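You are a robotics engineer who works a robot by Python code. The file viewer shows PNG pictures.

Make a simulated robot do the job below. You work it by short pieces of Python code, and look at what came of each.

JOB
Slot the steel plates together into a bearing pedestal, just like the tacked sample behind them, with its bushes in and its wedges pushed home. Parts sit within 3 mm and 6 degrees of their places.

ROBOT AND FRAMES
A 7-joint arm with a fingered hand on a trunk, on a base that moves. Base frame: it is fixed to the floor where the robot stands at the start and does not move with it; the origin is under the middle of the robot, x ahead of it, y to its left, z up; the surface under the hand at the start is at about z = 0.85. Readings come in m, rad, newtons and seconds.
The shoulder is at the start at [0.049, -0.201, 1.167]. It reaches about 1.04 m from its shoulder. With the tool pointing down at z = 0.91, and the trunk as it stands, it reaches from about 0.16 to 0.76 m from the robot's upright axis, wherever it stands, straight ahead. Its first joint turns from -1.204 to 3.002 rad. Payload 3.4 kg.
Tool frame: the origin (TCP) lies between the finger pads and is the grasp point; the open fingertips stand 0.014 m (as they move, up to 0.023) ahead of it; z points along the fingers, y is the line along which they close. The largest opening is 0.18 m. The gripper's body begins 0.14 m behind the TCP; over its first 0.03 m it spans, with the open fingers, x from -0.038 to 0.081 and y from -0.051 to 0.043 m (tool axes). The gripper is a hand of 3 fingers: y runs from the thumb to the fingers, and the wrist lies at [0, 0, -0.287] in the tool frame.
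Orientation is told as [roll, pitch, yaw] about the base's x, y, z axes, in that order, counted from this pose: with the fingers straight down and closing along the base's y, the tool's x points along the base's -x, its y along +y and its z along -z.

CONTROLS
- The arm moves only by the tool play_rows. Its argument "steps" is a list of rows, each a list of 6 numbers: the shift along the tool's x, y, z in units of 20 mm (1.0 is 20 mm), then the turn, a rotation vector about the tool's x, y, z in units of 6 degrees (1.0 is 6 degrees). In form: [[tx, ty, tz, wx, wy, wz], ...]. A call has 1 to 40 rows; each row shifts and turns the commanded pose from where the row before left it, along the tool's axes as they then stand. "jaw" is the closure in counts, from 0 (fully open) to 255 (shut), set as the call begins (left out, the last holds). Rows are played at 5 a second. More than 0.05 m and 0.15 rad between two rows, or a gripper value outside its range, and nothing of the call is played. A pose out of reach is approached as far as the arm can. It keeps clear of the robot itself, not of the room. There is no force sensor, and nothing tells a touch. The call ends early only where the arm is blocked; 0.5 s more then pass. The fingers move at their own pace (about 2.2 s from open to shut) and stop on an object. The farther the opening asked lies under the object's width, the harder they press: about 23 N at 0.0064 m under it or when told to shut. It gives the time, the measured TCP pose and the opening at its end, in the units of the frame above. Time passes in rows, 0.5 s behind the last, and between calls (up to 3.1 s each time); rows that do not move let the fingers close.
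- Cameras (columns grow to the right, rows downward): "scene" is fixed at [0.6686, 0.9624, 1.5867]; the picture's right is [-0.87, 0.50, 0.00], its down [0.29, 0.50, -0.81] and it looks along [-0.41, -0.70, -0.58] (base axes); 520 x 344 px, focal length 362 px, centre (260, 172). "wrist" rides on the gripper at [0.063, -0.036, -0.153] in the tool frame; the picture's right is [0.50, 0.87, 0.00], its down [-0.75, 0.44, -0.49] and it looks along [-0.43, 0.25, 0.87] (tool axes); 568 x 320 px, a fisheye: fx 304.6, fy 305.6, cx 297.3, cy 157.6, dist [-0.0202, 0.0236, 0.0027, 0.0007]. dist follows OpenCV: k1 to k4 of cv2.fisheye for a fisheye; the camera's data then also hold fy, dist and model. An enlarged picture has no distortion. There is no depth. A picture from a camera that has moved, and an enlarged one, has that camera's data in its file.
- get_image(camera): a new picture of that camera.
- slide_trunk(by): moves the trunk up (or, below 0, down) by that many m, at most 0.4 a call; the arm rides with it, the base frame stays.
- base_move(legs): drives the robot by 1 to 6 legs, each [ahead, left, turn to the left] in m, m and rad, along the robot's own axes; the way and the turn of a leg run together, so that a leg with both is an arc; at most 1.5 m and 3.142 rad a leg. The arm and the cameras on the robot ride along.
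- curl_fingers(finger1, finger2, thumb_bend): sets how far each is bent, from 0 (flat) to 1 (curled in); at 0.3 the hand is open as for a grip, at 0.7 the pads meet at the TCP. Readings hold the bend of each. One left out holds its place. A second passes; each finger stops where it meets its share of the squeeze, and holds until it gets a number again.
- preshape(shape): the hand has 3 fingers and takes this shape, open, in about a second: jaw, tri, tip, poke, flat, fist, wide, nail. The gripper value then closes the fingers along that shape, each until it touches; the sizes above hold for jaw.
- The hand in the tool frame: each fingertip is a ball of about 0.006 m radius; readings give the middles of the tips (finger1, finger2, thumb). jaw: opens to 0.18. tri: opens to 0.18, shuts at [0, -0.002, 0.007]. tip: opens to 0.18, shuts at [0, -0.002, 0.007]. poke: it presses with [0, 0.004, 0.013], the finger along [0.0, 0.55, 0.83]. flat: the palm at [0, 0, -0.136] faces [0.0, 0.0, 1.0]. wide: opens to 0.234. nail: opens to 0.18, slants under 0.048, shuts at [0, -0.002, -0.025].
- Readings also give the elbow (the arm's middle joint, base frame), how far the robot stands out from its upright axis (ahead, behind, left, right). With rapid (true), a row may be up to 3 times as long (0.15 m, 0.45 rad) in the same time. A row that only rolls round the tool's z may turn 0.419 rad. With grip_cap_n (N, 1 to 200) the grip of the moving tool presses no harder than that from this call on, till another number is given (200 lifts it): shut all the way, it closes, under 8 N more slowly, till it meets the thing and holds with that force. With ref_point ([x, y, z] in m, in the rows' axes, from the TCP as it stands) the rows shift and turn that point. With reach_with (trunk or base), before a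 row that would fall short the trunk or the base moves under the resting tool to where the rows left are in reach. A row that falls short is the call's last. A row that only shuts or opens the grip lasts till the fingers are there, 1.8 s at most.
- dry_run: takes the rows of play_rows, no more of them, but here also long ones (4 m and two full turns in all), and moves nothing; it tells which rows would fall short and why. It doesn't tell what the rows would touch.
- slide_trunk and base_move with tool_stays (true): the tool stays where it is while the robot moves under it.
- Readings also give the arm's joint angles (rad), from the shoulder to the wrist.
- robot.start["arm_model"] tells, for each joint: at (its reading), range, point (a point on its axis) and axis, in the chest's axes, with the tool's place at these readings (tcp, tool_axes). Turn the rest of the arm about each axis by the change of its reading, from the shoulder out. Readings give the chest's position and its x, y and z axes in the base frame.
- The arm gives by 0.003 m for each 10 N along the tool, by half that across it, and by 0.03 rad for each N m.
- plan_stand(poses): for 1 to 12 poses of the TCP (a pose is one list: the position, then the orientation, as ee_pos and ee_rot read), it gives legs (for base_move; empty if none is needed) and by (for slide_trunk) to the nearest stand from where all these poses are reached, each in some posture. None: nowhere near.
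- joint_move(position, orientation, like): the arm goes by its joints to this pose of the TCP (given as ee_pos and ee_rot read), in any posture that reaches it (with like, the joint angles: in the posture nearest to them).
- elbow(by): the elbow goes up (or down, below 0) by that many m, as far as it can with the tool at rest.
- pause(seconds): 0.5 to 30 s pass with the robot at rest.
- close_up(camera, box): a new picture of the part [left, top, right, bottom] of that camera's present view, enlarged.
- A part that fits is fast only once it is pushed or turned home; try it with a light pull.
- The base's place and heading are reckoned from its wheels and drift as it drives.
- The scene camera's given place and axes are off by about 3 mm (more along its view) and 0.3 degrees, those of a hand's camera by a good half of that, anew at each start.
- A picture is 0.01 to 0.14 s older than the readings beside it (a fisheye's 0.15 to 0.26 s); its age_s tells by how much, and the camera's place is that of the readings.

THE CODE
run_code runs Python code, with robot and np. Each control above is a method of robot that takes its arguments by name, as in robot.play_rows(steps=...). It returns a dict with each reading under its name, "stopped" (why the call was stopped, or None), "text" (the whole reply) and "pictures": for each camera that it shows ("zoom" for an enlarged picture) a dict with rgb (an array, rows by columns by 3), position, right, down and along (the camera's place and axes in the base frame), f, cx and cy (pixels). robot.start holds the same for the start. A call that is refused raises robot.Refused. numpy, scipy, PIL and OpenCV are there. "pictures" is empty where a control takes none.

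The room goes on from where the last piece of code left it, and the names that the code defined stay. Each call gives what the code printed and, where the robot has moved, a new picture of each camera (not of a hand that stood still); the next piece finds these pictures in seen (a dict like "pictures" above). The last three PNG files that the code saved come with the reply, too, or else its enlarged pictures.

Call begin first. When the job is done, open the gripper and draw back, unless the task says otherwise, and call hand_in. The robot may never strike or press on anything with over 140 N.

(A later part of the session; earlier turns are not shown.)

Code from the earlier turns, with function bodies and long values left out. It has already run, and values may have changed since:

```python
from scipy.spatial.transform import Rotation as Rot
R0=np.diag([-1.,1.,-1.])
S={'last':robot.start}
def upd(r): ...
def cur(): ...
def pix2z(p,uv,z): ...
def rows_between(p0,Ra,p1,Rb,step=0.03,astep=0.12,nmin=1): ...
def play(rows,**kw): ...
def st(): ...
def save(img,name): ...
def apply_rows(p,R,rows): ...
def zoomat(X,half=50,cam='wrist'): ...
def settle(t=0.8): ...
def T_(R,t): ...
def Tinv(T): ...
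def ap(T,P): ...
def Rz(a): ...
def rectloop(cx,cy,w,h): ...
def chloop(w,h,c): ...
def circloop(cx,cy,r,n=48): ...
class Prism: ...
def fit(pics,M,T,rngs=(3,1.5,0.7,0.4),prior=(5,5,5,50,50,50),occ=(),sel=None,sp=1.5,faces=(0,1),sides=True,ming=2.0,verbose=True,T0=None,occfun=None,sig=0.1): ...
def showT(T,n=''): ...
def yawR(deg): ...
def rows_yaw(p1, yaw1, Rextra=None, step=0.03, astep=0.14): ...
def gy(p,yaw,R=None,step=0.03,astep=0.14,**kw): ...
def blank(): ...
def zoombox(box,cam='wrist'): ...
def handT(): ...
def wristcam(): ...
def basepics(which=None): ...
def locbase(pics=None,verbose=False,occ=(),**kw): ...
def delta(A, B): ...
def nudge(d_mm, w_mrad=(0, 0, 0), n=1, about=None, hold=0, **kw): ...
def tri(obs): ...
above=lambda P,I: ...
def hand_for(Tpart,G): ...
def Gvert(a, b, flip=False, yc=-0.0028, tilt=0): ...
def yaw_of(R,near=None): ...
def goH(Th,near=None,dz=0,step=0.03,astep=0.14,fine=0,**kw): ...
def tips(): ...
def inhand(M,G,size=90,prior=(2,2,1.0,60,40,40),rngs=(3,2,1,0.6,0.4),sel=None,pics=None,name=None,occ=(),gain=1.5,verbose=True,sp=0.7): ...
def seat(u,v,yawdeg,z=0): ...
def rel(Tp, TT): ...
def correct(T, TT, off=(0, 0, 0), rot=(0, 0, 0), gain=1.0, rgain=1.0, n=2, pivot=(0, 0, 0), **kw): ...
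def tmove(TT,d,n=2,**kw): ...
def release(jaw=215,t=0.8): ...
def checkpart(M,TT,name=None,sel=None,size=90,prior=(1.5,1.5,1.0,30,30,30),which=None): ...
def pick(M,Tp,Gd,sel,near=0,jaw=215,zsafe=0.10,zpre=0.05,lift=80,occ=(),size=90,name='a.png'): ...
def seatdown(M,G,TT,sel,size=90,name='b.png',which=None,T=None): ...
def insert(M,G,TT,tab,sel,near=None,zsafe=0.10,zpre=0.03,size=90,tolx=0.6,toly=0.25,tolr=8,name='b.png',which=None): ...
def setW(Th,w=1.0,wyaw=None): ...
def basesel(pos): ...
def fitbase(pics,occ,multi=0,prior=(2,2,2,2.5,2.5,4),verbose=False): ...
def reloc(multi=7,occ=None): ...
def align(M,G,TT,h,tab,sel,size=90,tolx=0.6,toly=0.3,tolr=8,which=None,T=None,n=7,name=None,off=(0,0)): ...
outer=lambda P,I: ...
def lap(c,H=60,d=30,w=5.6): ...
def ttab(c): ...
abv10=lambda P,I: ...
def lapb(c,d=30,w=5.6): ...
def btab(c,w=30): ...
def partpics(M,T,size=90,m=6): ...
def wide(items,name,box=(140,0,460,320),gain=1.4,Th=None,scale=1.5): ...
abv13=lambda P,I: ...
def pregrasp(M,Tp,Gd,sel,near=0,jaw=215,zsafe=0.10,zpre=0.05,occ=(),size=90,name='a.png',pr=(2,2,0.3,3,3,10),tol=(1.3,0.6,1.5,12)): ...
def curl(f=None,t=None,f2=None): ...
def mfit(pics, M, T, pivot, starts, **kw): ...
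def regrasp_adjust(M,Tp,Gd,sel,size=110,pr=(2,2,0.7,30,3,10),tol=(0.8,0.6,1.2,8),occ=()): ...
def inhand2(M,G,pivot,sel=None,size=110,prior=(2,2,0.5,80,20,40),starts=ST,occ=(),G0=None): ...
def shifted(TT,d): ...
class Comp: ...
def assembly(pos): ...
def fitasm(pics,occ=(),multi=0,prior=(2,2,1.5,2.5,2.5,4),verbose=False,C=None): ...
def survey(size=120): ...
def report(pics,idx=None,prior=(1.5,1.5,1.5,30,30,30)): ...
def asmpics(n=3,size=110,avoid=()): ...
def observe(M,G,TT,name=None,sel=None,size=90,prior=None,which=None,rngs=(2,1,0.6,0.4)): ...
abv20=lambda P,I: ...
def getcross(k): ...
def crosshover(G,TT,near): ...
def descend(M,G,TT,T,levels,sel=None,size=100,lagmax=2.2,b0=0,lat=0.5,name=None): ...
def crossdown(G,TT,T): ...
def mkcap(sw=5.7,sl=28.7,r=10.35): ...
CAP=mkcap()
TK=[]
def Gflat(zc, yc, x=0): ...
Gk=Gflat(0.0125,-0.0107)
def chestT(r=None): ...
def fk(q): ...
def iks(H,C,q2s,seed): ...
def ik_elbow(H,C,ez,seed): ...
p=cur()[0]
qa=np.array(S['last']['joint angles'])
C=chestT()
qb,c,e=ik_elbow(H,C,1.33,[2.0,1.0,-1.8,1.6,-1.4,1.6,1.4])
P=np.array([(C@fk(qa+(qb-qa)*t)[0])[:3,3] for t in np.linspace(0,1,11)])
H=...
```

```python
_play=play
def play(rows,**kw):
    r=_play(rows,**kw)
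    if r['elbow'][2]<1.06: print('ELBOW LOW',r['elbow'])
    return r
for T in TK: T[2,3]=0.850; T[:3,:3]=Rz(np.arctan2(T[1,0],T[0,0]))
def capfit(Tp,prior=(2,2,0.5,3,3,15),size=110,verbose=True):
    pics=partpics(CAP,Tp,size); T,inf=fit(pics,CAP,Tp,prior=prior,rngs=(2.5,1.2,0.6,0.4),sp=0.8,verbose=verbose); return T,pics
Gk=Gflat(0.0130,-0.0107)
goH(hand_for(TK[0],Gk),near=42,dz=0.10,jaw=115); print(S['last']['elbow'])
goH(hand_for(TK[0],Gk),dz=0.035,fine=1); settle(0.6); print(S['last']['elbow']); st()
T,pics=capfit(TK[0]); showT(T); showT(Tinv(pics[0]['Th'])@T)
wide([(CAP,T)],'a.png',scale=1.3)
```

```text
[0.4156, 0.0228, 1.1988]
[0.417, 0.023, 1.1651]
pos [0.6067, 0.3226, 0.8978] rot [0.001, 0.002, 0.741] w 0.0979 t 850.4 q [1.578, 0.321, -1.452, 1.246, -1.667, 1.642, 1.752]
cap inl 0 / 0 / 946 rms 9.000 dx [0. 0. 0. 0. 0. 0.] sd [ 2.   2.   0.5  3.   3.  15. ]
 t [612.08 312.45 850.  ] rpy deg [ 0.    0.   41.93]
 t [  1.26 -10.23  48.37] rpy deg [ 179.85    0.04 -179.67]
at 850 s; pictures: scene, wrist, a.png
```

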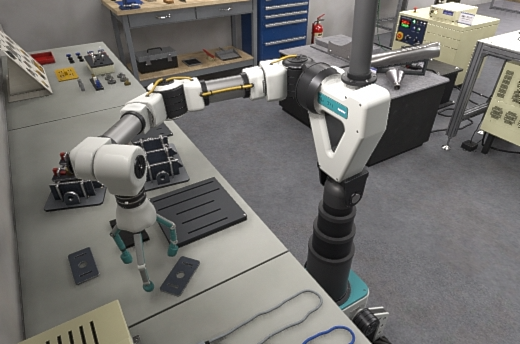

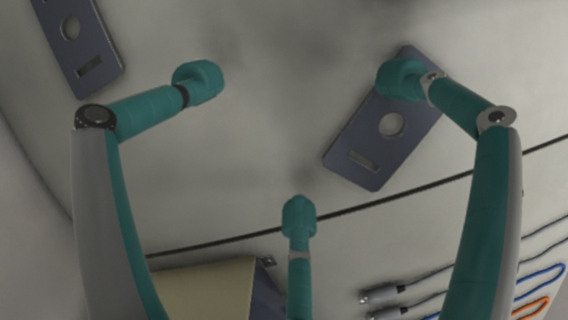

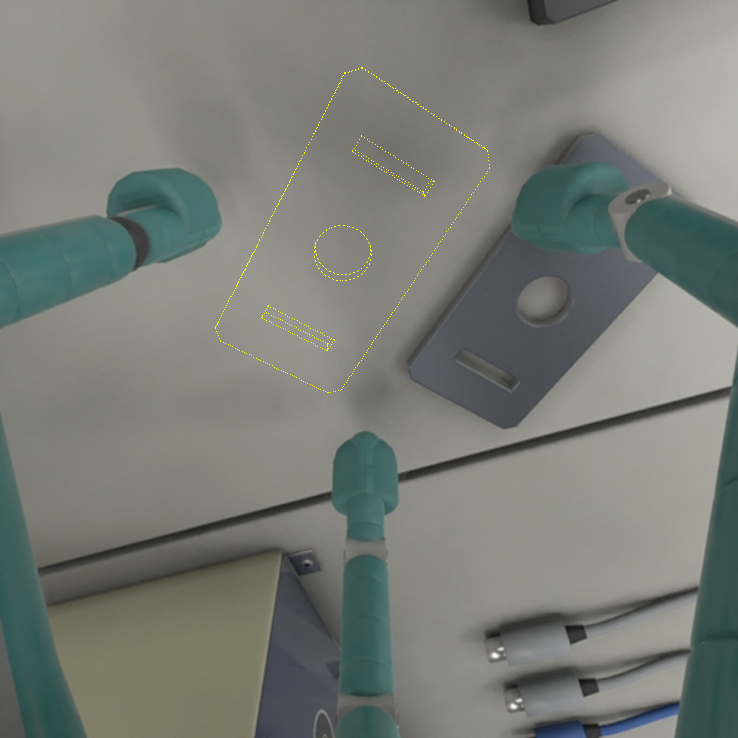

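```python
cam=wristcam(); P=pix2z(cam,[(392,125),(363,162)],0.856); print(P)
d=P[1]-P[0]; TK[0]=T_(Rz(np.arctan2(d[1],d[0])),[P[0,0],P[0,1],0.85]); showT(TK[0])
nudge([0,0,50],n=3)
goH(hand_for(TK[0],Gk),near=42,dz=0.08); settle(1.0)
pics=partpics(CAP,TK[0],110); T,inf=fit(pics,CAP,TK[0],prior=(4,4,0.5,3,3,60),rngs=(5,2.5,1.2,0.6,0.4),sp=0.8); showT(T)
wide([(CAP,T)],'a.png',scale=1.2)
z=zoombox([30,100,260,310],'scene'); save(z['rgb'],'c.png')
```

```text
[[0.5457 0.3526 0.856 ]
 [0.573  0.3762 0.856 ]]
 t [545.74 352.58 850.  ] rpy deg [ 0.    0.   40.95]
cap inl 727 / 911 / 954 rms 0.079 dx [-0.8   1.93 -1.27  0.84 -0.77 -4.28] sd [0.02 0.03 0.12 2.36 2.07 0.57]
 t [544.94 354.51 848.73] rpy deg [ 0.01 -0.06 40.7 ]
at 854 s; pictures: scene, wrist, a.png, c.png
```

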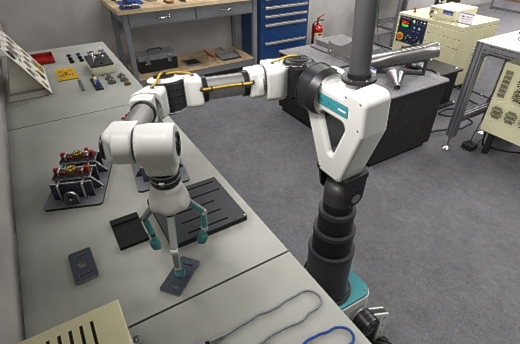

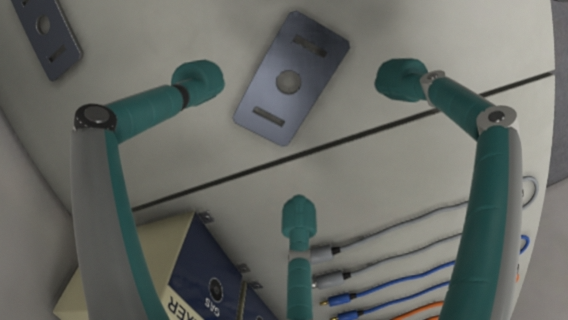

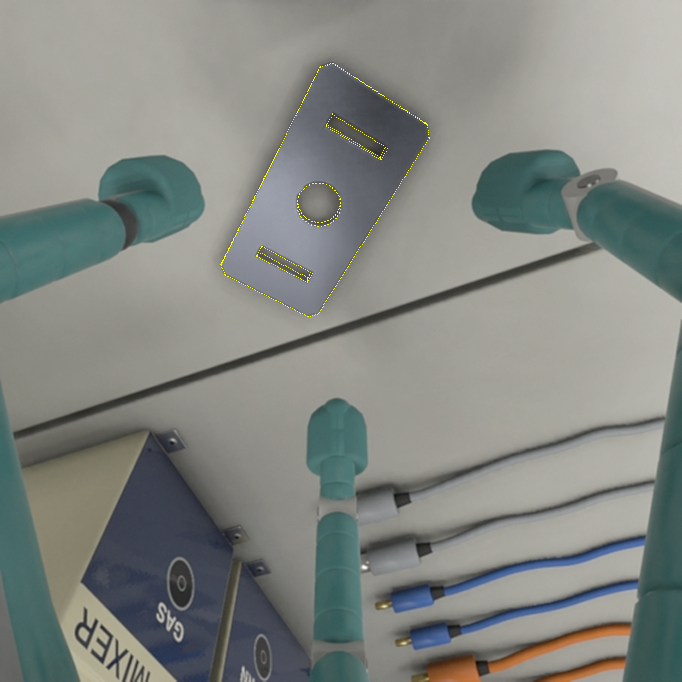

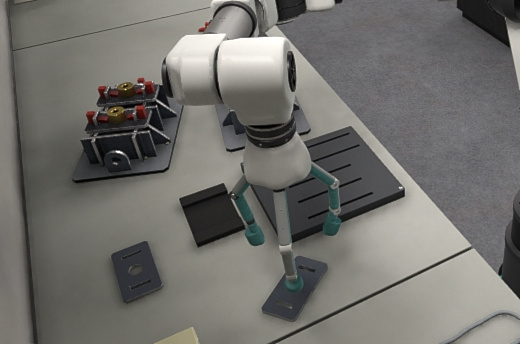

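```python
CAP=Prism([chloop(109.6,55.6,4),rectloop(-35,0,6.0,29.0),rectloop(35,0,6.0,29.0),circloop(0,0,10.45,40)],0,6,name='cap')
def flat(T,z=0.850): return T_(Rz(np.arctan2(T[1,0],T[0,0])),[T[0,3],T[1,3],z])
def capapproach(Tp,near):
    goH(hand_for(Tp,Gk),near=near,dz=0.03,fine=1); settle(0.6)
    T,pics=capfit(Tp,prior=(2,2,1,3,3,15))
    for hz in (8,3):
        Th=pics[0]['Th']; d=delta(Th,hand_for(flat(T,T[2,3]),Gk)); d[2]+=hz; nudge(d[:3],d[3:]*0.8,n=4); settle(0.6)
        T,pics=capfit(T,prior=(2,2,1,3,3,15),verbose=False); G=Tinv(pics[0]['Th'])@T; print(np.round(rel(G,Gk),1),T[:3,3],S['last']['ee_pos'])
    return T,G
TK[0]=flat(T)
T,G=capapproach(TK[0],42)
for i in range(5):
    nudge([0,0,-1.2]); settle(0.6); T,pics=capfit(T,prior=(2,2,1,3,3,15),verbose=False); G=Tinv(pics[0]['Th'])@T; print(np.round(rel(G,Gk),1),S['last']['ee_pos'],end=' '); tips()
wide([(CAP,T)],'a.png',scale=1.2)
```

```text
cap inl 782 / 936 / 950 rms 0.078 dx [-0.2  -1.52 -0.5  -0.71  0.59 -0.17] sd [0.03 0.03 0.1  2.24 1.9  0.54]
[ 0.1  0.  -8.2  4.7 -5.9  1.8] [0.5452 0.3535 0.8497] [0.5388, 0.3635, 0.8704]
[-0.   0.9 -2.2  0.7  2.4  1.7] [0.5453 0.3535 0.8491] [0.5394, 0.3623, 0.8636]
[ 0.2  0.3 -1.7 -2.   3.4  1.3] [0.5378, 0.362, 0.8643] w 0.098 tips [[47.6, 27.6, 7.1], [-47.6, 28.1, 7.4], [-0.3, -55.5, 7.0]]
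[ 0.   0.3 -1.7 -7.3 -1.8  0.9] [0.5382, 0.3623, 0.8641] w 0.0979 tips [[47.6, 27.6, 7.1], [-47.6, 28.1, 7.4], [-0.3, -55.5, 7.0]]
[ 0.2  0.  -1.2 -5.8 -1.5  0.6] [0.5379, 0.3622, 0.864] w 0.0986 tips [[48.2, 28.0, 6.8], [-49.4, 28.0, 6.7], [-0.3, -55.5, 7.0]]
[ 0.3  0.2 -1.9 -6.3  0.8 -1. ] [0.5379, 0.3621, 0.8642] w 0.0989 tips [[48.2, 28.0, 6.8], [-48.5, 27.2, 8.5], [0.5, -55.9, 6.8]]
[ 0.1  0.4 -1.5 -3.5 -0.5 -0.6] [0.5382, 0.3621, 0.864] w 0.0995 tips [[48.2, 28.0, 6.8], [-48.4, 28.1, 7.3], [0.5, -55.9, 6.8]]
at 866 s; pictures: scene, wrist, a.png
```

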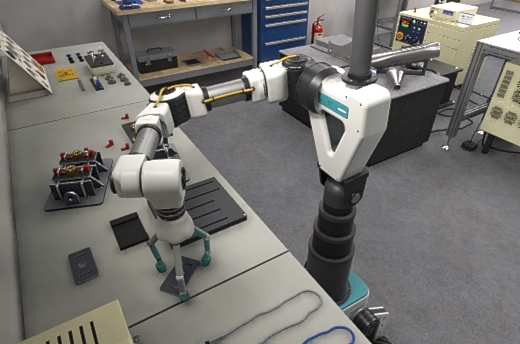

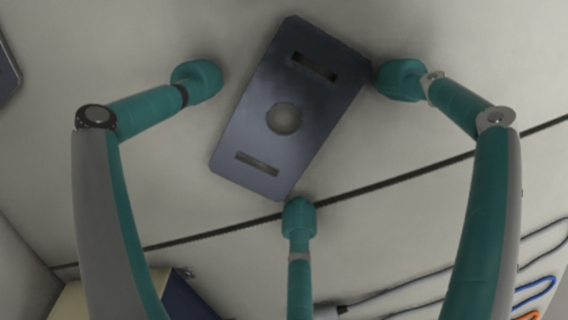

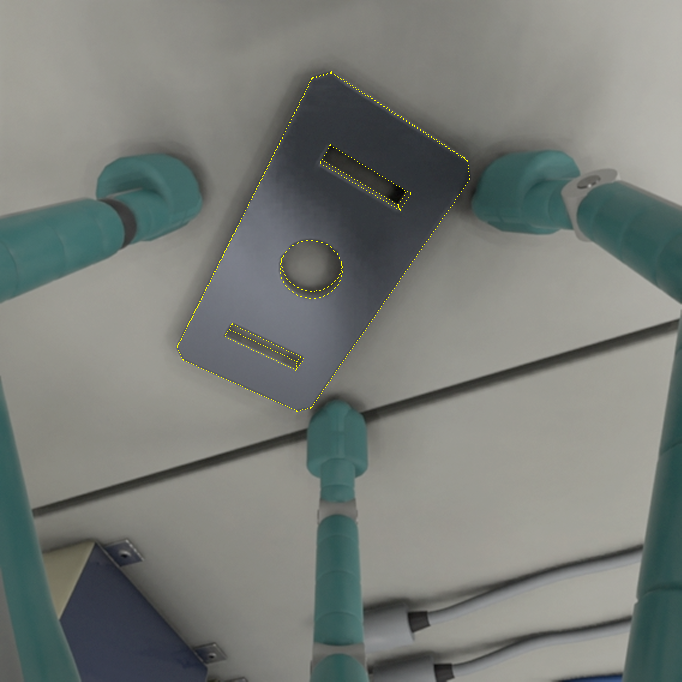

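```python
nudge([0,0,4.2]); settle(0.5); st()
play([[0.]*6],jaw=255,grip_cap_n=8); settle(0.8); tips()
T,pics=capfit(T,prior=(3,3,1,20,20,40),verbose=False); G=Tinv(pics[0]['Th'])@T; print(np.round(rel(G,Gk),1),S['last']['ee_pos'])
play([[0.]*6],jaw=255,grip_cap_n=200); settle(0.8); tips()
T,pics=capfit(T,prior=(3,3,1,20,20,40),verbose=False); G=Tinv(pics[0]['Th'])@T; print(np.round(rel(G,Gk),1),S['last']['ee_pos'])
nudge([0,0,7],n=5); settle(0.8); tips()
G,pics=inhand(CAP,G,size=110,prior=(3,3,3,60,60,40),rngs=(3,2,1,0.6,0.4),sp=0.8); print(np.round(rel(G,Gk),1),S['last']['ee_pos'])
wide([(CAP,handT()@G)],'a.png',scale=1.2)
z=zoomat(handT()[:3,3],35,'scene'); save(z['rgb'],'c.png')
```

```text
pos [0.5378, 0.3625, 0.8642] rot [0.006, 0.002, 0.713] w 0.0986 t 866.8 q [1.52, 0.302, -1.477, 1.436, -1.696, 1.611, 1.988]
w 0.0765 tips [[39.3, 22.2, 6.5], [-38.9, 22.1, 7.6], [-0.9, -44.8, 6.9]]
[ 0.1 -0.7 -1.7 -5.3 -1.2  1.3] [0.537, 0.3634, 0.864]
w 0.0351 tips [[3.7, -0.6, -2.1], [-3.6, -1.0, -2.2], [0.3, -11.1, -1.1]]
[-0.3  1.8  0.3 -1.5  5.8  4.3] [0.5386, 0.3629, 0.8617]
w 0.0 tips [[5.1, -0.1, 7.0], [-5.0, 0.0, 6.9], [0.4, -10.3, 7.6]]
cap inl 79 / 100 / 943 rms 0.057 dx [ -0.39   0.56  -0.53  30.24 -30.44  -2.88] sd [ 0.11  0.14  0.97 29.83 27.    4.77]
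inhand t [ 0.15 -8.17 13.2 ] rpy deg [-179.91    2.12  179.92]
[ -0.2   2.5  -0.2   1.6 -37.    1.5] [0.5393, 0.3619, 0.8707]
at 873 s; pictures: scene, wrist, a.png, c.png
```

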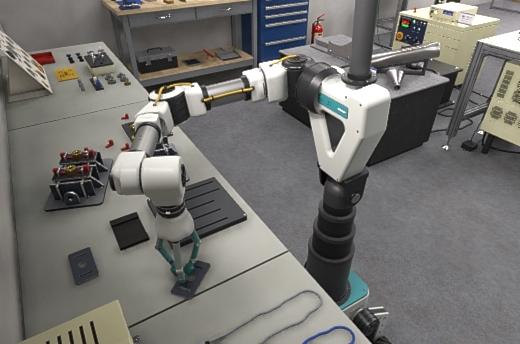

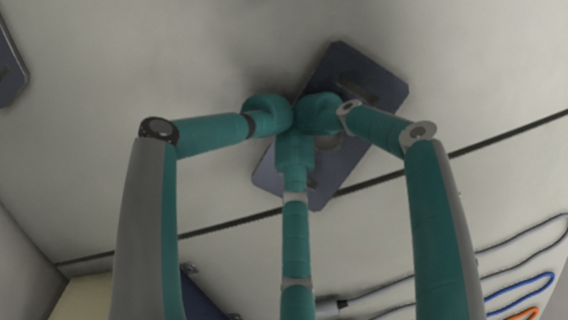

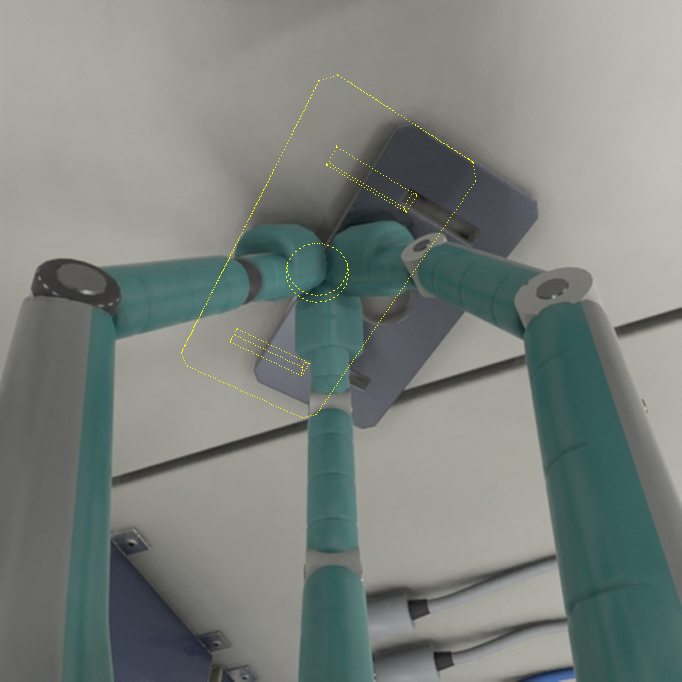

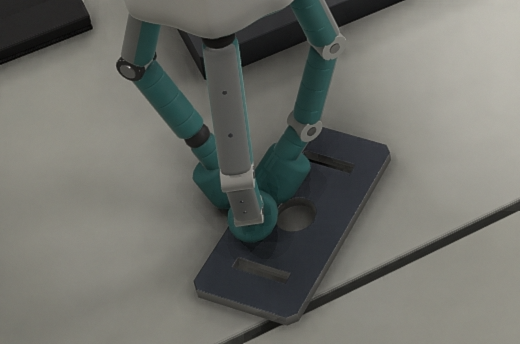

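```python
nudge([0,0,30],n=4); play([[0.]*6],jaw=115); settle(0.8)
Tg=flat(handT()@Gflat(0.04,0.013)); 
pics=partpics(CAP,Tg,120); T,inf=mfit(pics,CAP,Tg,(0,0,0),[(dy,0,0,rz) for dy in(-6,0,6) for rz in(-60,0,60)],prior=(6,6,1,3,3,80),rngs=(5,2.5,1.2,0.6,0.4),sp=0.8); showT(T)
wide([(CAP,T)],'a.png',scale=1.2)
```

```text
cap inl 670 / 837 / 936 rms 0.071 dx [-3.82  5.06 -0.02 -0.31 -0.29  2.24] sd [0.02 0.05 0.14 2.33 1.84 0.75]
 t [524.86 376.42 849.98] rpy deg [-0.02 -0.   40.78]
at 876 s; pictures: scene, wrist, a.png
```

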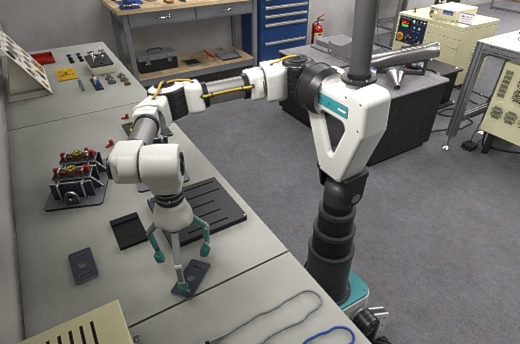

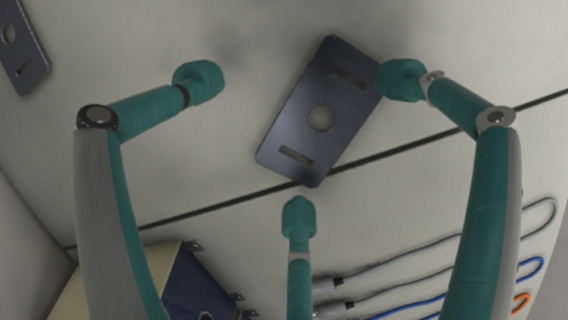

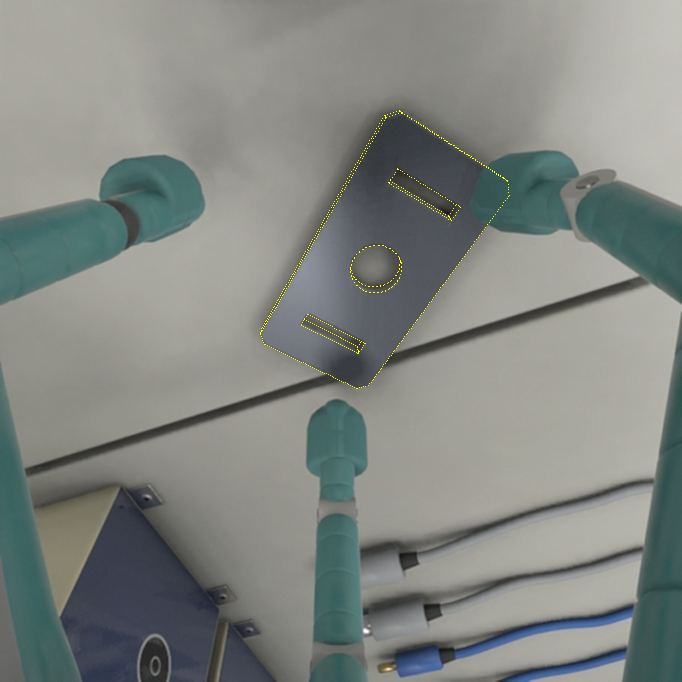

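```python
Gk=Gflat(0.0145,-0.0112)
def capdown(Tp,near):
    goH(hand_for(Tp,Gk),near=near,dz=0.03,fine=1); settle(0.6)
    T,pics=capfit(Tp,prior=(2,2,1,3,3,15))
    if np.linalg.norm((T-Tp)[:2,3])>0.004: raise RuntimeError('cap moved')
    for hz in (8,3,-2):
        Th=pics[0]['Th']; d=delta(Th,hand_for(flat(T,T[2,3]),Gk)); d[2]+=hz
        nudge(d[:3]*[0.8,0.8,1],d[3:]*0.7*(np.abs(d[3:]).max()>6),n=4); settle(0.6)
        T,pics=capfit(T,prior=(2,2,1,3,3,15),verbose=False); G=Tinv(pics[0]['Th'])@T; print(np.round(rel(G,Gk),1),T[:3,3],S['last']['ee_pos'])
    return T,G
TK[0]=flat(T); T,G=capdown(TK[0],42)
play([[0.]*6],jaw=149,grip_cap_n=10); settle(1.0); tips()
T,pics=capfit(T,prior=(3,3,1,20,20,40),verbose=False); G=Tinv(pics[0]['Th'])@T; print(np.round(rel(G,Gk),1),S['last']['ee_pos'])
nudge([0,0,9],n=6); settle(0.8); tips()
G,pics=inhand(CAP,G,size=110,prior=(3,3,3,60,60,40),rngs=(3,2,1,0.6,0.4),sp=0.8); print(np.round(rel(G,Gk),1),S['last']['ee_pos'])
wide([(CAP,handT()@G)],'a.png',scale=1.2)
z=zoomat(handT()[:3,3],35,'scene'); save(z['rgb'],'c.png')
```

```text
cap inl 811 / 930 / 952 rms 0.081 dx [-0.81 -0.37 -0.35 -0.29 -0.73 -1.25] sd [0.03 0.03 0.1  2.29 1.94 0.55]
[ 0.1 -0.2 -6.8 -0.2 -3.4 -3.9] [0.5246 0.3754 0.8493] [0.5177, 0.3853, 0.871]
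[-0.7  0.3 -3.7  0.5 -2.4 -3.8] [0.5244 0.3755 0.8496] [0.5179, 0.3857, 0.8671]
[ 0.3 -0.1 -0.1 -1.8 -2.6 -3.9] [0.5248 0.3756 0.8494] [0.517, 0.3859, 0.864]
w 0.0721 tips [[34.9, 22.3, 7.3], [-32.2, 22.1, 6.9], [-0.4, -43.8, 7.7]]
[ 0.6 -0.4 -0.3 -1.8 -2.  -5.6] [0.5167, 0.3859, 0.8641]
w 0.0744 tips [[37.4, 21.7, 6.9], [-37.9, 22.2, 6.6], [0.4, -42.9, 6.8]]
cap inl 544 / 653 / 950 rms 0.077 dx [ -0.62   0.69  -1.98  30.94 -36.79   1.74] sd [0.03 0.03 0.16 5.49 4.54 0.73]
inhand t [ -0.7  -10.7   16.73] rpy deg [ 179.87    2.87 -179.78]
[  0.7   0.5  -2.2  -2.4 -50.1  -3.9] [0.517, 0.3856, 0.8702]
at 889 s; pictures: scene, wrist, a.png, c.png
```

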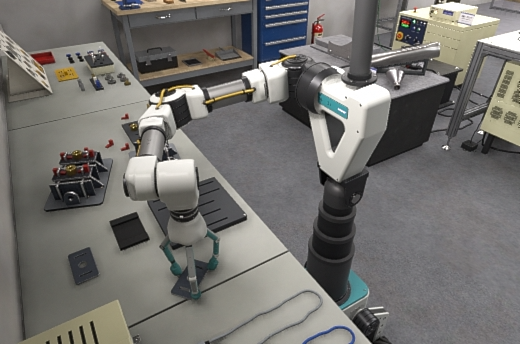

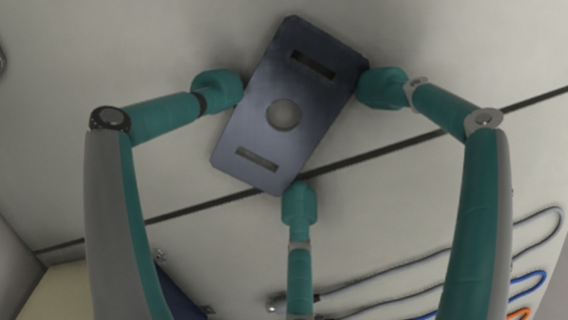

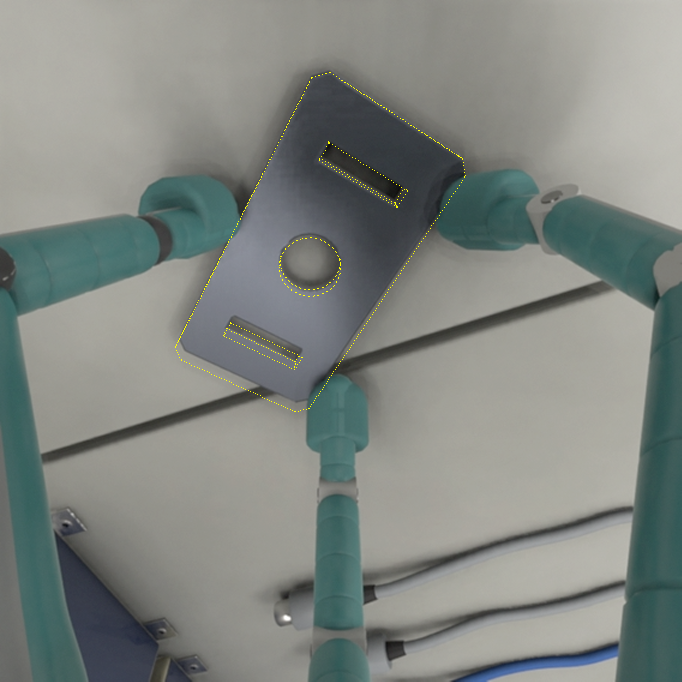

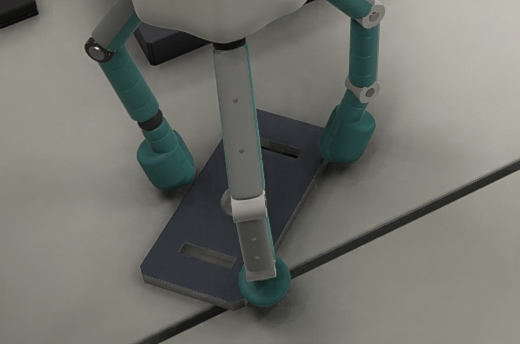

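```python
play([[0.]*6],jaw=115); settle(0.6)
T,pics=capfit(TK[0],prior=(3,3,1,3,3,40),verbose=True); TK[0]=flat(T)
T,G=capdown(TK[0],42); nudge([0,0,-1.5]); settle(0.4)
play([[0.]*6],jaw=255,grip_cap_n=7); settle(1.5); tips()
def capstate(G,size=110):
    pics=partpics(CAP,S['W']@T_(cur()[1],cur()[0])@G,size); Th=pics[0]['Th']; best=None
    for dz in (0,3,6):
        T,inf=fit(pics,CAP,Th@T_(np.eye(3),[0,0,dz/1000])@G,prior=(3,3,4,80,80,40),rngs=(2.5,1.5,1,0.6,0.4),sp=1.2,verbose=False)
        if best is None or inf['n']>best[1]['n']: best=(T,inf)
    T,inf=best; G=Tinv(Th)@T; print('cap in hand',np.round(G[:3,3]*1000,1),np.round(Rot.from_matrix(T[:3,:3]).as_euler('xyz',degrees=True),1),'world z %.1f'%(T[2,3]*1000),inf['n'],'/',inf['nv'],'tcp',S['last']['ee_pos'][2],end=' '); tips(); return G
G=capstate(G)
for i in range(5):
    nudge([0,0,2]); settle(0.5); G=capstate(G)
    if S['last']['grip_width']<0.06: break
wide([(CAP,handT()@G)],'a.png',scale=1.2)
```

```text
cap inl 746 / 934 / 944 rms 0.075 dx [-0.3  -0.52 -0.29  0.07 -0.36 -0.13] sd [0.03 0.03 0.09 2.24 1.81 0.58]
cap inl 761 / 922 / 950 rms 0.075 dx [-0.44  0.13 -0.21 -0.26 -0.1  -0.23] sd [0.03 0.03 0.1  2.28 1.91 0.56]
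[ 0.9 -0.5 -8.2 -1.3 -0.9 -4.2] [0.5239 0.3754 0.85  ] [0.5162, 0.3846, 0.8733]
[ 0.   0.  -3.8 -2.  -2.  -3.8] [0.5236 0.3763 0.8504] [0.5164, 0.3856, 0.8684]
[-0.2 -0.4  0.1 -3.9  1.2 -4.8] [0.5242 0.375  0.8507] [0.5179, 0.3845, 0.865]
Traceback (most recent call last):
  File "code95", line 4, in <module>
    T,G=capdown(TK[0],42); nudge([0,0,-1.5]); settle(0.4)
                                              ~~~~~~^^^^^
  File "code7", line 3, in settle
    return upd(robot.pause(seconds=t))
               ~~~~~~~~~~~^^^^^^^^^^^
Refused: 0.4 is not a number from 0.5 to 30
at 899 s; pictures: scene, wrist, 2755_zoom.png, 2756_zoom.png, 2757_zoom.png
```

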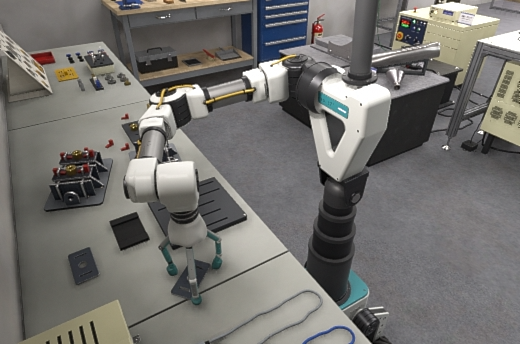

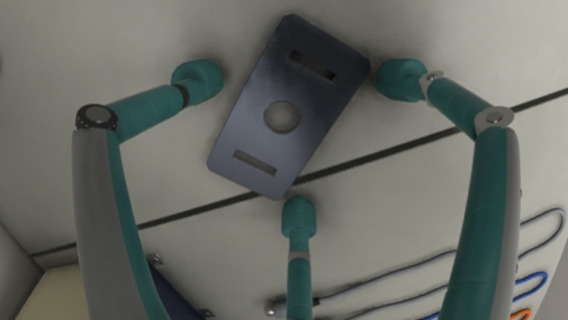

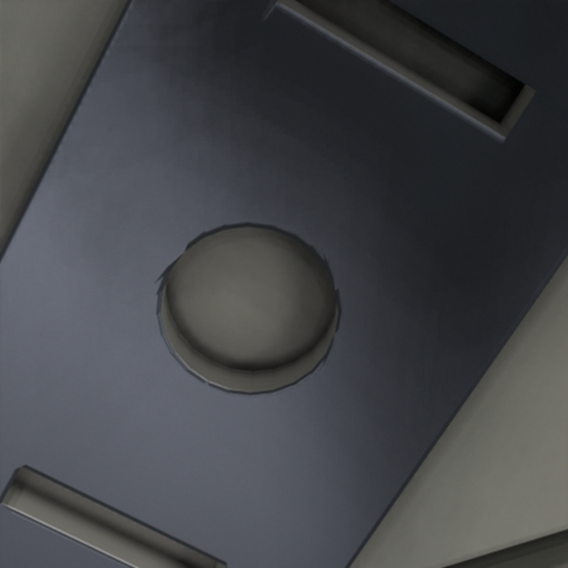

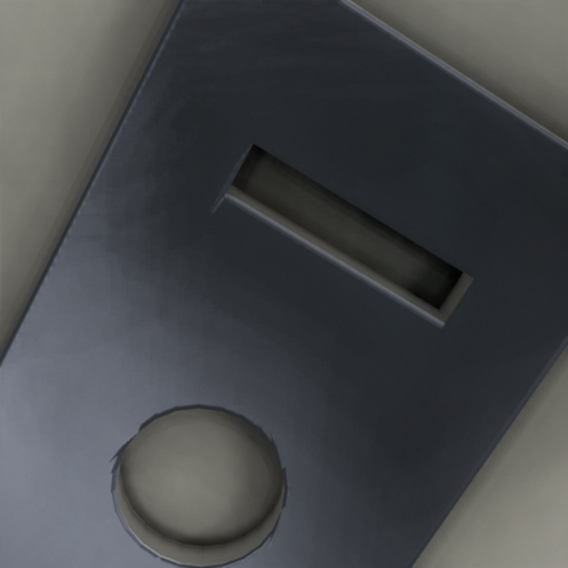

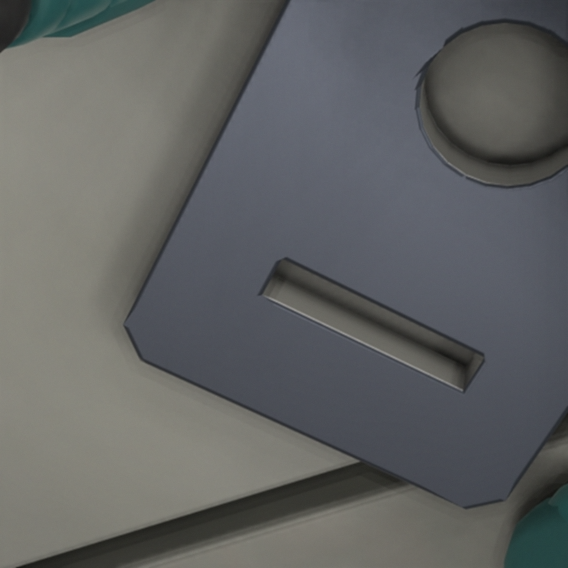

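```python
settle(0.5)
play([[0.]*6],jaw=255,grip_cap_n=7); settle(1.5); tips()
def capstate(G,size=110):
    pics=partpics(CAP,S['W']@T_(cur()[1],cur()[0])@G,size); Th=pics[0]['Th']; best=None
    for dz in (0,3,6):
        T,inf=fit(pics,CAP,Th@T_(np.eye(3),[0,0,dz/1000])@G,prior=(3,3,4,80,80,40),rngs=(2.5,1.5,1,0.6,0.4),sp=1.2,verbose=False)
        if best is None or inf['n']>best[1]['n']: best=(T,inf)
    T,inf=best; G=Tinv(Th)@T; print('cap in hand',np.round(G[:3,3]*1000,1),np.round(Rot.from_matrix(T[:3,:3]).as_euler('xyz',degrees=True),1),'world z %.1f'%(T[2,3]*1000),inf['n'],'/',inf['nv'],'tcp',S['last']['ee_pos'][2],end=' '); tips(); return G
G=capstate(G)
for i in range(5):
    nudge([0,0,2]); settle(0.5); G=capstate(G)
    if S['last']['grip_width']<0.06: break
wide([(CAP,handT()@G)],'a.png',scale=1.2)
```

```text
w 0.0776 tips [[40.6, 22.6, 7.2], [-40.5, 23.2, 7.2], [0.1, -43.7, 7.4]]
cap in hand [  0.3 -10.6  14.6] [ 0.  -0.1 40.7] world z 850.2 491 / 664 tcp 0.8649 w 0.0776 tips [[40.6, 22.6, 7.2], [-40.5, 23.2, 7.2], [0.1, -43.7, 7.4]]
cap in hand [  0.4 -10.1  15.6] [ 0.1 -0.8 40.8] world z 850.1 485 / 665 tcp 0.8656 w 0.0663 tips [[27.9, 21.1, 5.8], [-27.9, 20.6, 5.6], [0.5, -40.8, 7.4]]
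cap in hand [ -0.  -10.6  17.4] [-0.1 -0.2 40.8] world z 849.6 459 / 664 tcp 0.8668 w 0.0617 tips [[27.9, 21.1, 5.8], [-28.8, 20.5, 5.8], [0.3, -37.6, 5.8]]
cap in hand [ -0.2 -11.   18.6] [-0.  -0.9 40.9] world z 848.5 451 / 665 tcp 0.8665 w 0.0613 tips [[27.3, 20.0, 6.3], [-27.9, 20.2, 6.4], [0.3, -37.6, 5.8]]
cap in hand [ -0.1 -11.9  19.6] [-0. -1. 41.] world z 848.5 470 / 665 tcp 0.8681 w 0.0609 tips [[27.0, 18.7, 5.7], [-26.4, 18.4, 5.8], [0.3, -38.5, 6.2]]
cap in hand [ -0.4 -11.   22.4] [-0.  -1.2 40.2] world z 848.7 453 / 665 tcp 0.8707 w 0.0346 tips [[19.9, 11.9, 6.8], [-19.5, 11.3, 6.7], [0.2, -25.1, 7.1]]
at 908 s; pictures: scene, wrist, a.png
```

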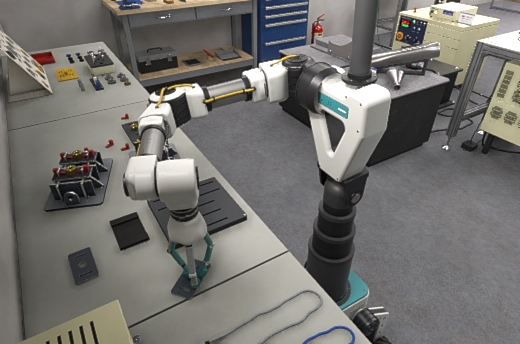

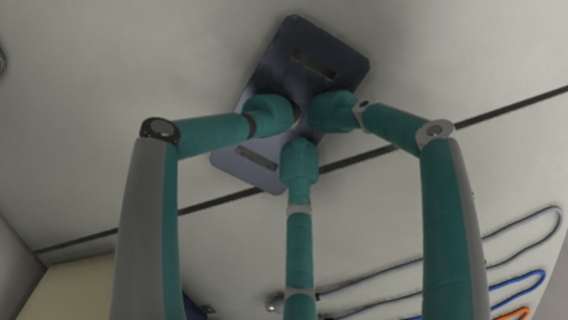

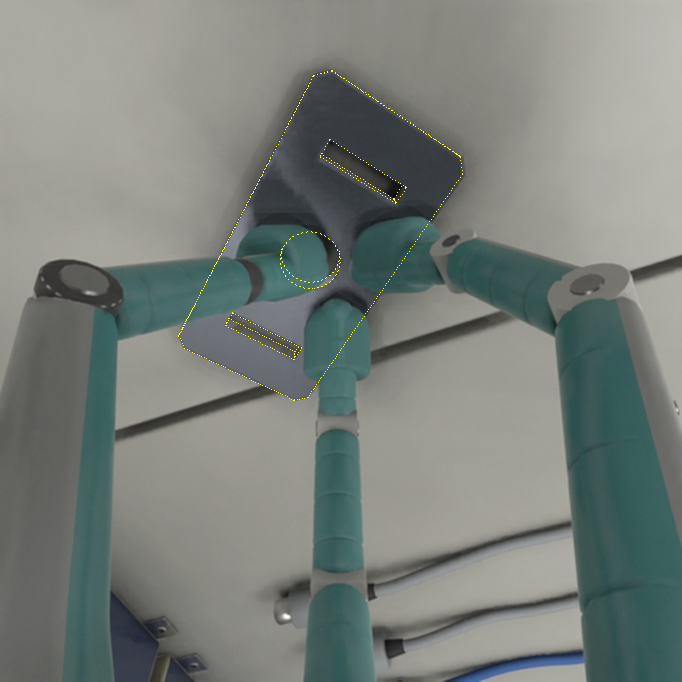

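```python
nudge([0,0,30],n=4); play([[0.]*6],jaw=125); settle(0.8)
T,pics=capfit(TK[0],prior=(3,3,1,3,3,40),verbose=True); TK[0]=flat(T); showT(T)
Gk1=Gk.copy()
Gk=T_(R0@Rz(np.radians(-90)),[0,0.0215,0.0145])
H=hand_for(TK[0],Gk); print(yaw_of(H[:3,:3]))
T,G=capdown(TK[0],130)
wide([(CAP,handT()@G)],'a.png',scale=1.2)
```

```text
cap inl 800 / 929 / 953 rms 0.083 dx [-0.7  -0.72 -0.87  0.66 -0.67 -8.65] sd [0.03 0.03 0.1  2.3  1.94 0.55]
 t [523.86 375.17 849.13] rpy deg [ 0.   -0.05 40.28]
130.2779272159167
cap inl 677 / 919 / 938 rms 0.097 dx [ 0.73 -0.48  0.13  1.53  2.32 -0.74] sd [0.04 0.03 0.12 1.91 2.43 0.86]
[-0.6  0.1 -8.3  6.7  5.9 -5.1] [0.5243 0.3747 0.8499] [0.5413, 0.3909, 0.8724]
[ 0.6 -0.3 -3.3  8.2  7.1  0.7] [0.5239 0.3752 0.8489] [0.5401, 0.3904, 0.8667]
[-0.1 -0.2 -0.3  8.7  5.1 -5.2] [0.525  0.3753 0.8487] [0.5419, 0.3913, 0.8634]
at 921 s; pictures: scene, wrist, a.png
```

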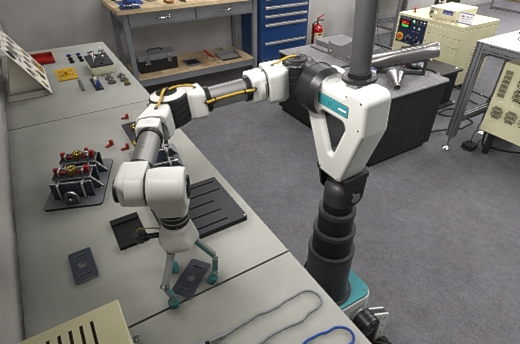

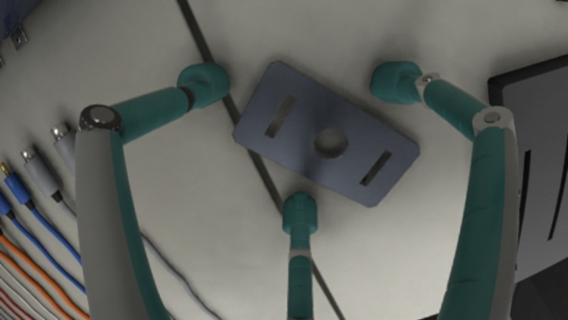

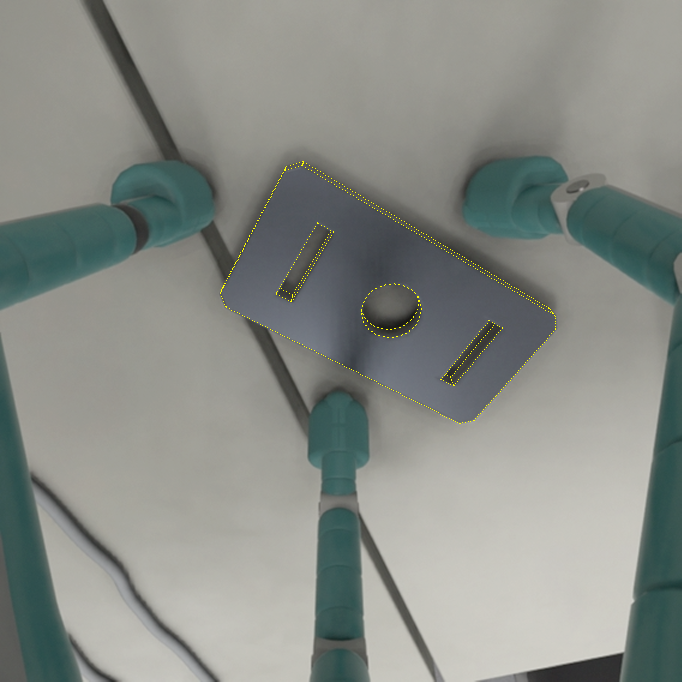

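```python
play([[0.]*6],jaw=255,grip_cap_n=8); settle(1.5)
G=capstate(G)
for i in range(6):
    nudge([0,0,1.7]); settle(0.5); G=capstate(G)
    if S['last']['grip_width']<0.055 or G[2,3]>0.0175: break
wide([(CAP,handT()@G)],'a.png',scale=1.2)
```

```text
cap in hand [ 0.4 21.8 14.9] [ 0.   0.2 40.3] world z 848.9 528 / 657 tcp 0.8636 w 0.0706 tips [[35.9, 21.0, 6.6], [-43.4, 25.0, 7.3], [0.0, -38.4, 7.7]]
cap in hand [-0.8 21.1 11.2] [-1.7  1.8 39.6] world z 855.5 193 / 657 tcp 0.8669 w 0.0523 tips [[26.0, 13.4, 5.3], [-32.9, 17.4, 6.1], [0.3, -25.2, 4.6]]
at 925 s; pictures: scene, wrist, a.png
```

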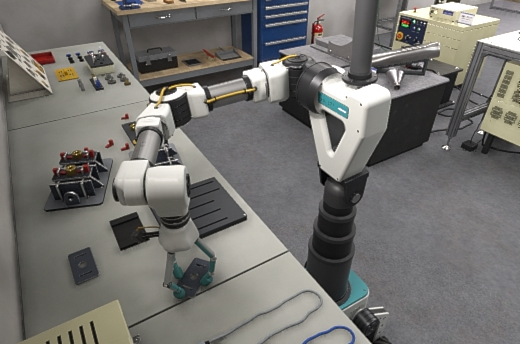

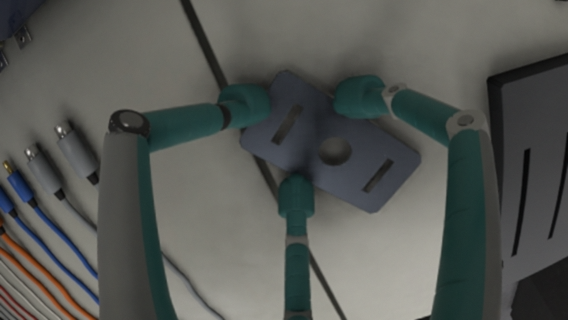

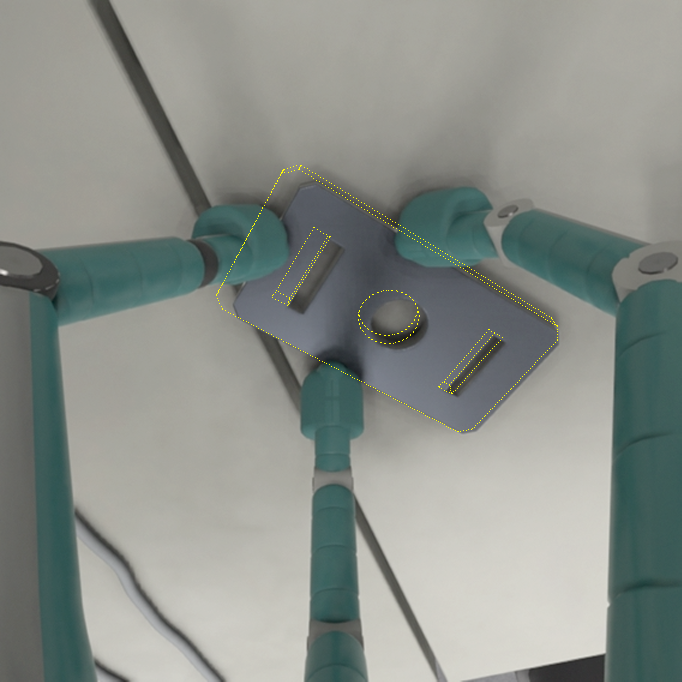

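```python
def refind(Tp,jaw=125,up=25):
    play([[0.]*6],jaw=jaw,grip_cap_n=200); nudge([0,0,up],n=4); settle(0.8)
    pics=partpics(CAP,Tp,120); best=None
    for dx in(-6,0,6):
        for dy in(-6,0,6):
            T,inf=fit(pics,CAP,shifted(Tp,(dx,dy,0)),prior=(6,6,1,3,3,80),rngs=(4,2.5,1.2,0.6,0.4),sp=2,verbose=False)
            if best is None or inf['n']>best[1]['n']: best=(T,inf)
    T,inf=best; print('refind',inf['n'],'/',inf['nv'],end=' '); showT(T); return flat(T)
TK[0]=refind(TK[0])
T,G=capdown(TK[0],130)
play([[0.]*6],jaw=156); settle(0.8); G=capstate(G)
play([[0.]*6],jaw=167); settle(1.0); G=capstate(G)
for i in range(6):
    nudge([0,0,1.5]); settle(0.5); G=capstate(G)
    if G[2,3]>0.018: break
wide([(CAP,handT()@G)],'a.png',scale=1.2)
```

```text
refind 280 / 423  t [516.4  374.78 850.42] rpy deg [ 0.08 -0.08 38.97]
cap inl 656 / 925 / 938 rms 0.095 dx [ 0.56  0.48 -0.16  0.43 -0.32  5.9 ] sd [0.04 0.03 0.13 1.96 2.25 0.8 ]
[ 1.4 -0.2 -8.7 -3.1 -3.1 -2.6] [0.5167 0.3744 0.8491] [0.5326, 0.3884, 0.8719]
[ 0.8  0.6 -3.2 -2.4 -3.3 -2.2] [0.5168 0.3748 0.8495] [0.5338, 0.3877, 0.8678]
[-0.4  0.2 -0.2  2.1 -4.6 -2.2] [0.5168 0.3761 0.8496] [0.5345, 0.3913, 0.8638]
cap in hand [-0.1 22.3 15.2] [ 0.   0.3 39.2] world z 849.8 529 / 656 tcp 0.8647 w 0.0727 tips [[36.2, 22.2, 7.4], [-35.9, 22.0, 6.7], [0.0, -43.7, 7.9]]
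cap in hand [ 0.4 22.2 15.3] [ 0.5  0.3 39.2] world z 850.3 532 / 657 tcp 0.8651 w 0.0706 tips [[36.8, 22.2, 6.8], [-36.5, 21.3, 7.7], [0.0, -41.6, 7.1]]
cap in hand [-0.2 21.4 15.1] [ 0.3  0.3 39.2] world z 849.8 532 / 656 tcp 0.8652 w 0.0705 tips [[35.5, 21.0, 7.7], [-35.8, 20.5, 7.5], [0.0, -41.6, 7.1]]
cap in hand [-0.6 22.6 15.4] [ 0.2  0.4 39.2] world z 849.9 530 / 656 tcp 0.865 w 0.0691 tips [[34.7, 18.9, 7.4], [-36.0, 21.5, 7.3], [0.0, -41.6, 7.1]]
cap in hand [-0.1 22.2 17.3] [ 0.3  0.2 39.2] world z 849.9 525 / 657 tcp 0.8669 w 0.0702 tips [[36.0, 21.2, 7.1], [-36.0, 21.5, 7.3], [0.0, -41.6, 7.1]]
cap in hand [-0.1 21.6 19.8] [ 0.7  0.6 39.2] world z 849.3 530 / 657 tcp 0.8687 w 0.0702 tips [[36.0, 21.2, 7.1], [-36.0, 21.5, 7.3], [0.0, -41.6, 7.1]]
at 954 s; pictures: scene, wrist, a.png
```

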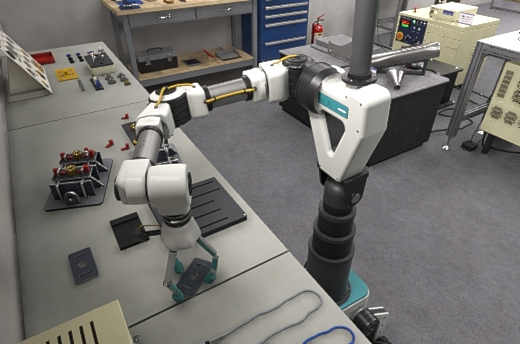

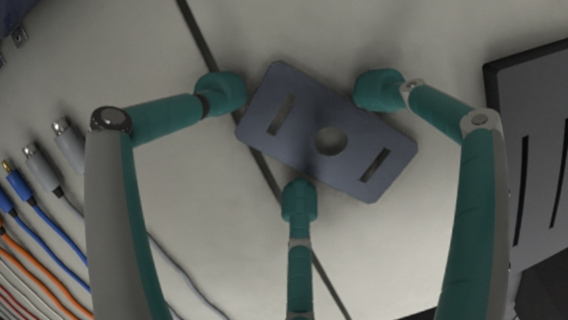

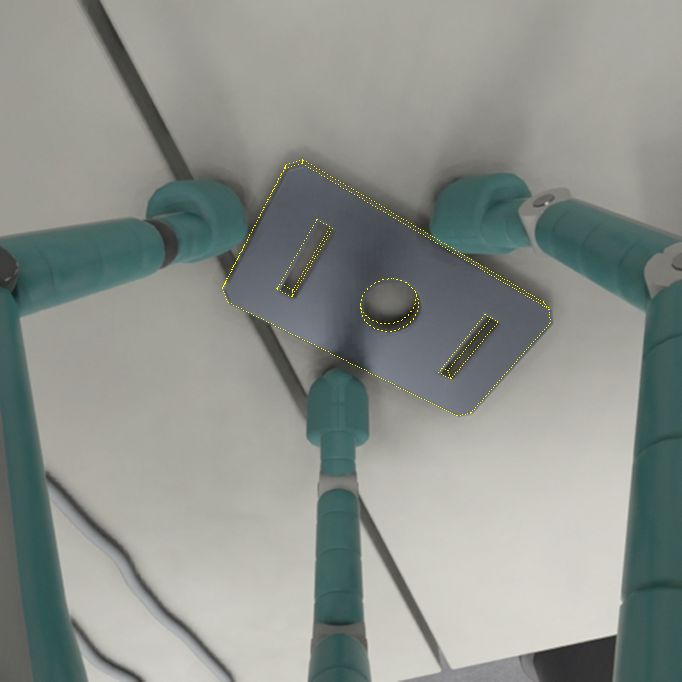

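```python
play([[0.]*6],jaw=150); settle(0.6)
for i in range(8):
    nudge([0,0,-max(0.6,min(2,G[2,3]*1000-15.4))]); settle(0.5); G=capstate(G)
    if G[2,3]<0.0156: break
play([[0.]*6],jaw=255,grip_cap_n=14); settle(1.0); G=capstate(G)
settle(1.0); G=capstate(G)
for i in range(5):
    if G[2,3]>0.018 or S['last']['grip_width']<0.05: break
    nudge([0,0,1.5]); settle(0.5); G=capstate(G)
wide([(CAP,handT()@G)],'a.png',scale=1.2)
```

```text
cap in hand [ 0.  21.8 16.6] [ 0.3  0.3 39.3] world z 848.7 530 / 657 tcp 0.8656 w 0.0742 tips [[37.6, 22.2, 7.3], [-37.0, 22.0, 7.7], [0.3, -43.1, 7.5]]
cap in hand [-0.2 22.7 15.6] [ 0.6  0.4 39.1] world z 848.6 554 / 656 tcp 0.8646 w 0.0742 tips [[37.6, 22.2, 7.3], [-37.0, 22.0, 7.7], [0.3, -43.1, 7.5]]
cap in hand [-0.3 22.5 15.1] [ 0.4  0.4 39.2] world z 848.9 546 / 656 tcp 0.8645 w 0.0742 tips [[37.6, 21.2, 7.0], [-37.0, 22.0, 7.7], [0.3, -43.1, 7.5]]
cap in hand [-0.2 23.4 17.7] [ 0.6  0.3 39. ] world z 849.7 456 / 658 tcp 0.8674 w 0.0548 tips [[29.5, 13.3, 6.2], [-29.9, 13.8, 6.0], [0.7, -30.2, 4.6]]
cap in hand [-0.2 23.4 17.7] [ 0.6  0.4 39. ] world z 849.7 457 / 657 tcp 0.8674 w 0.0548 tips [[29.5, 13.3, 6.2], [-29.9, 13.8, 6.0], [0.7, -30.2, 4.6]]
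cap in hand [ 0.  23.5 17.8] [ 0.   0.4 39.4] world z 850.0 454 / 656 tcp 0.8679 w 0.0545 tips [[30.2, 14.4, 6.2], [-29.9, 13.8, 6.0], [-0.3, -28.9, 5.1]]
cap in hand [-0.3 23.9 18.1] [ 0.7  0.3 39. ] world z 850.0 457 / 656 tcp 0.8681 w 0.0543 tips [[28.6, 14.2, 6.3], [-29.9, 13.8, 6.0], [-0.3, -28.9, 5.1]]
at 966 s; pictures: scene, wrist, a.png
```

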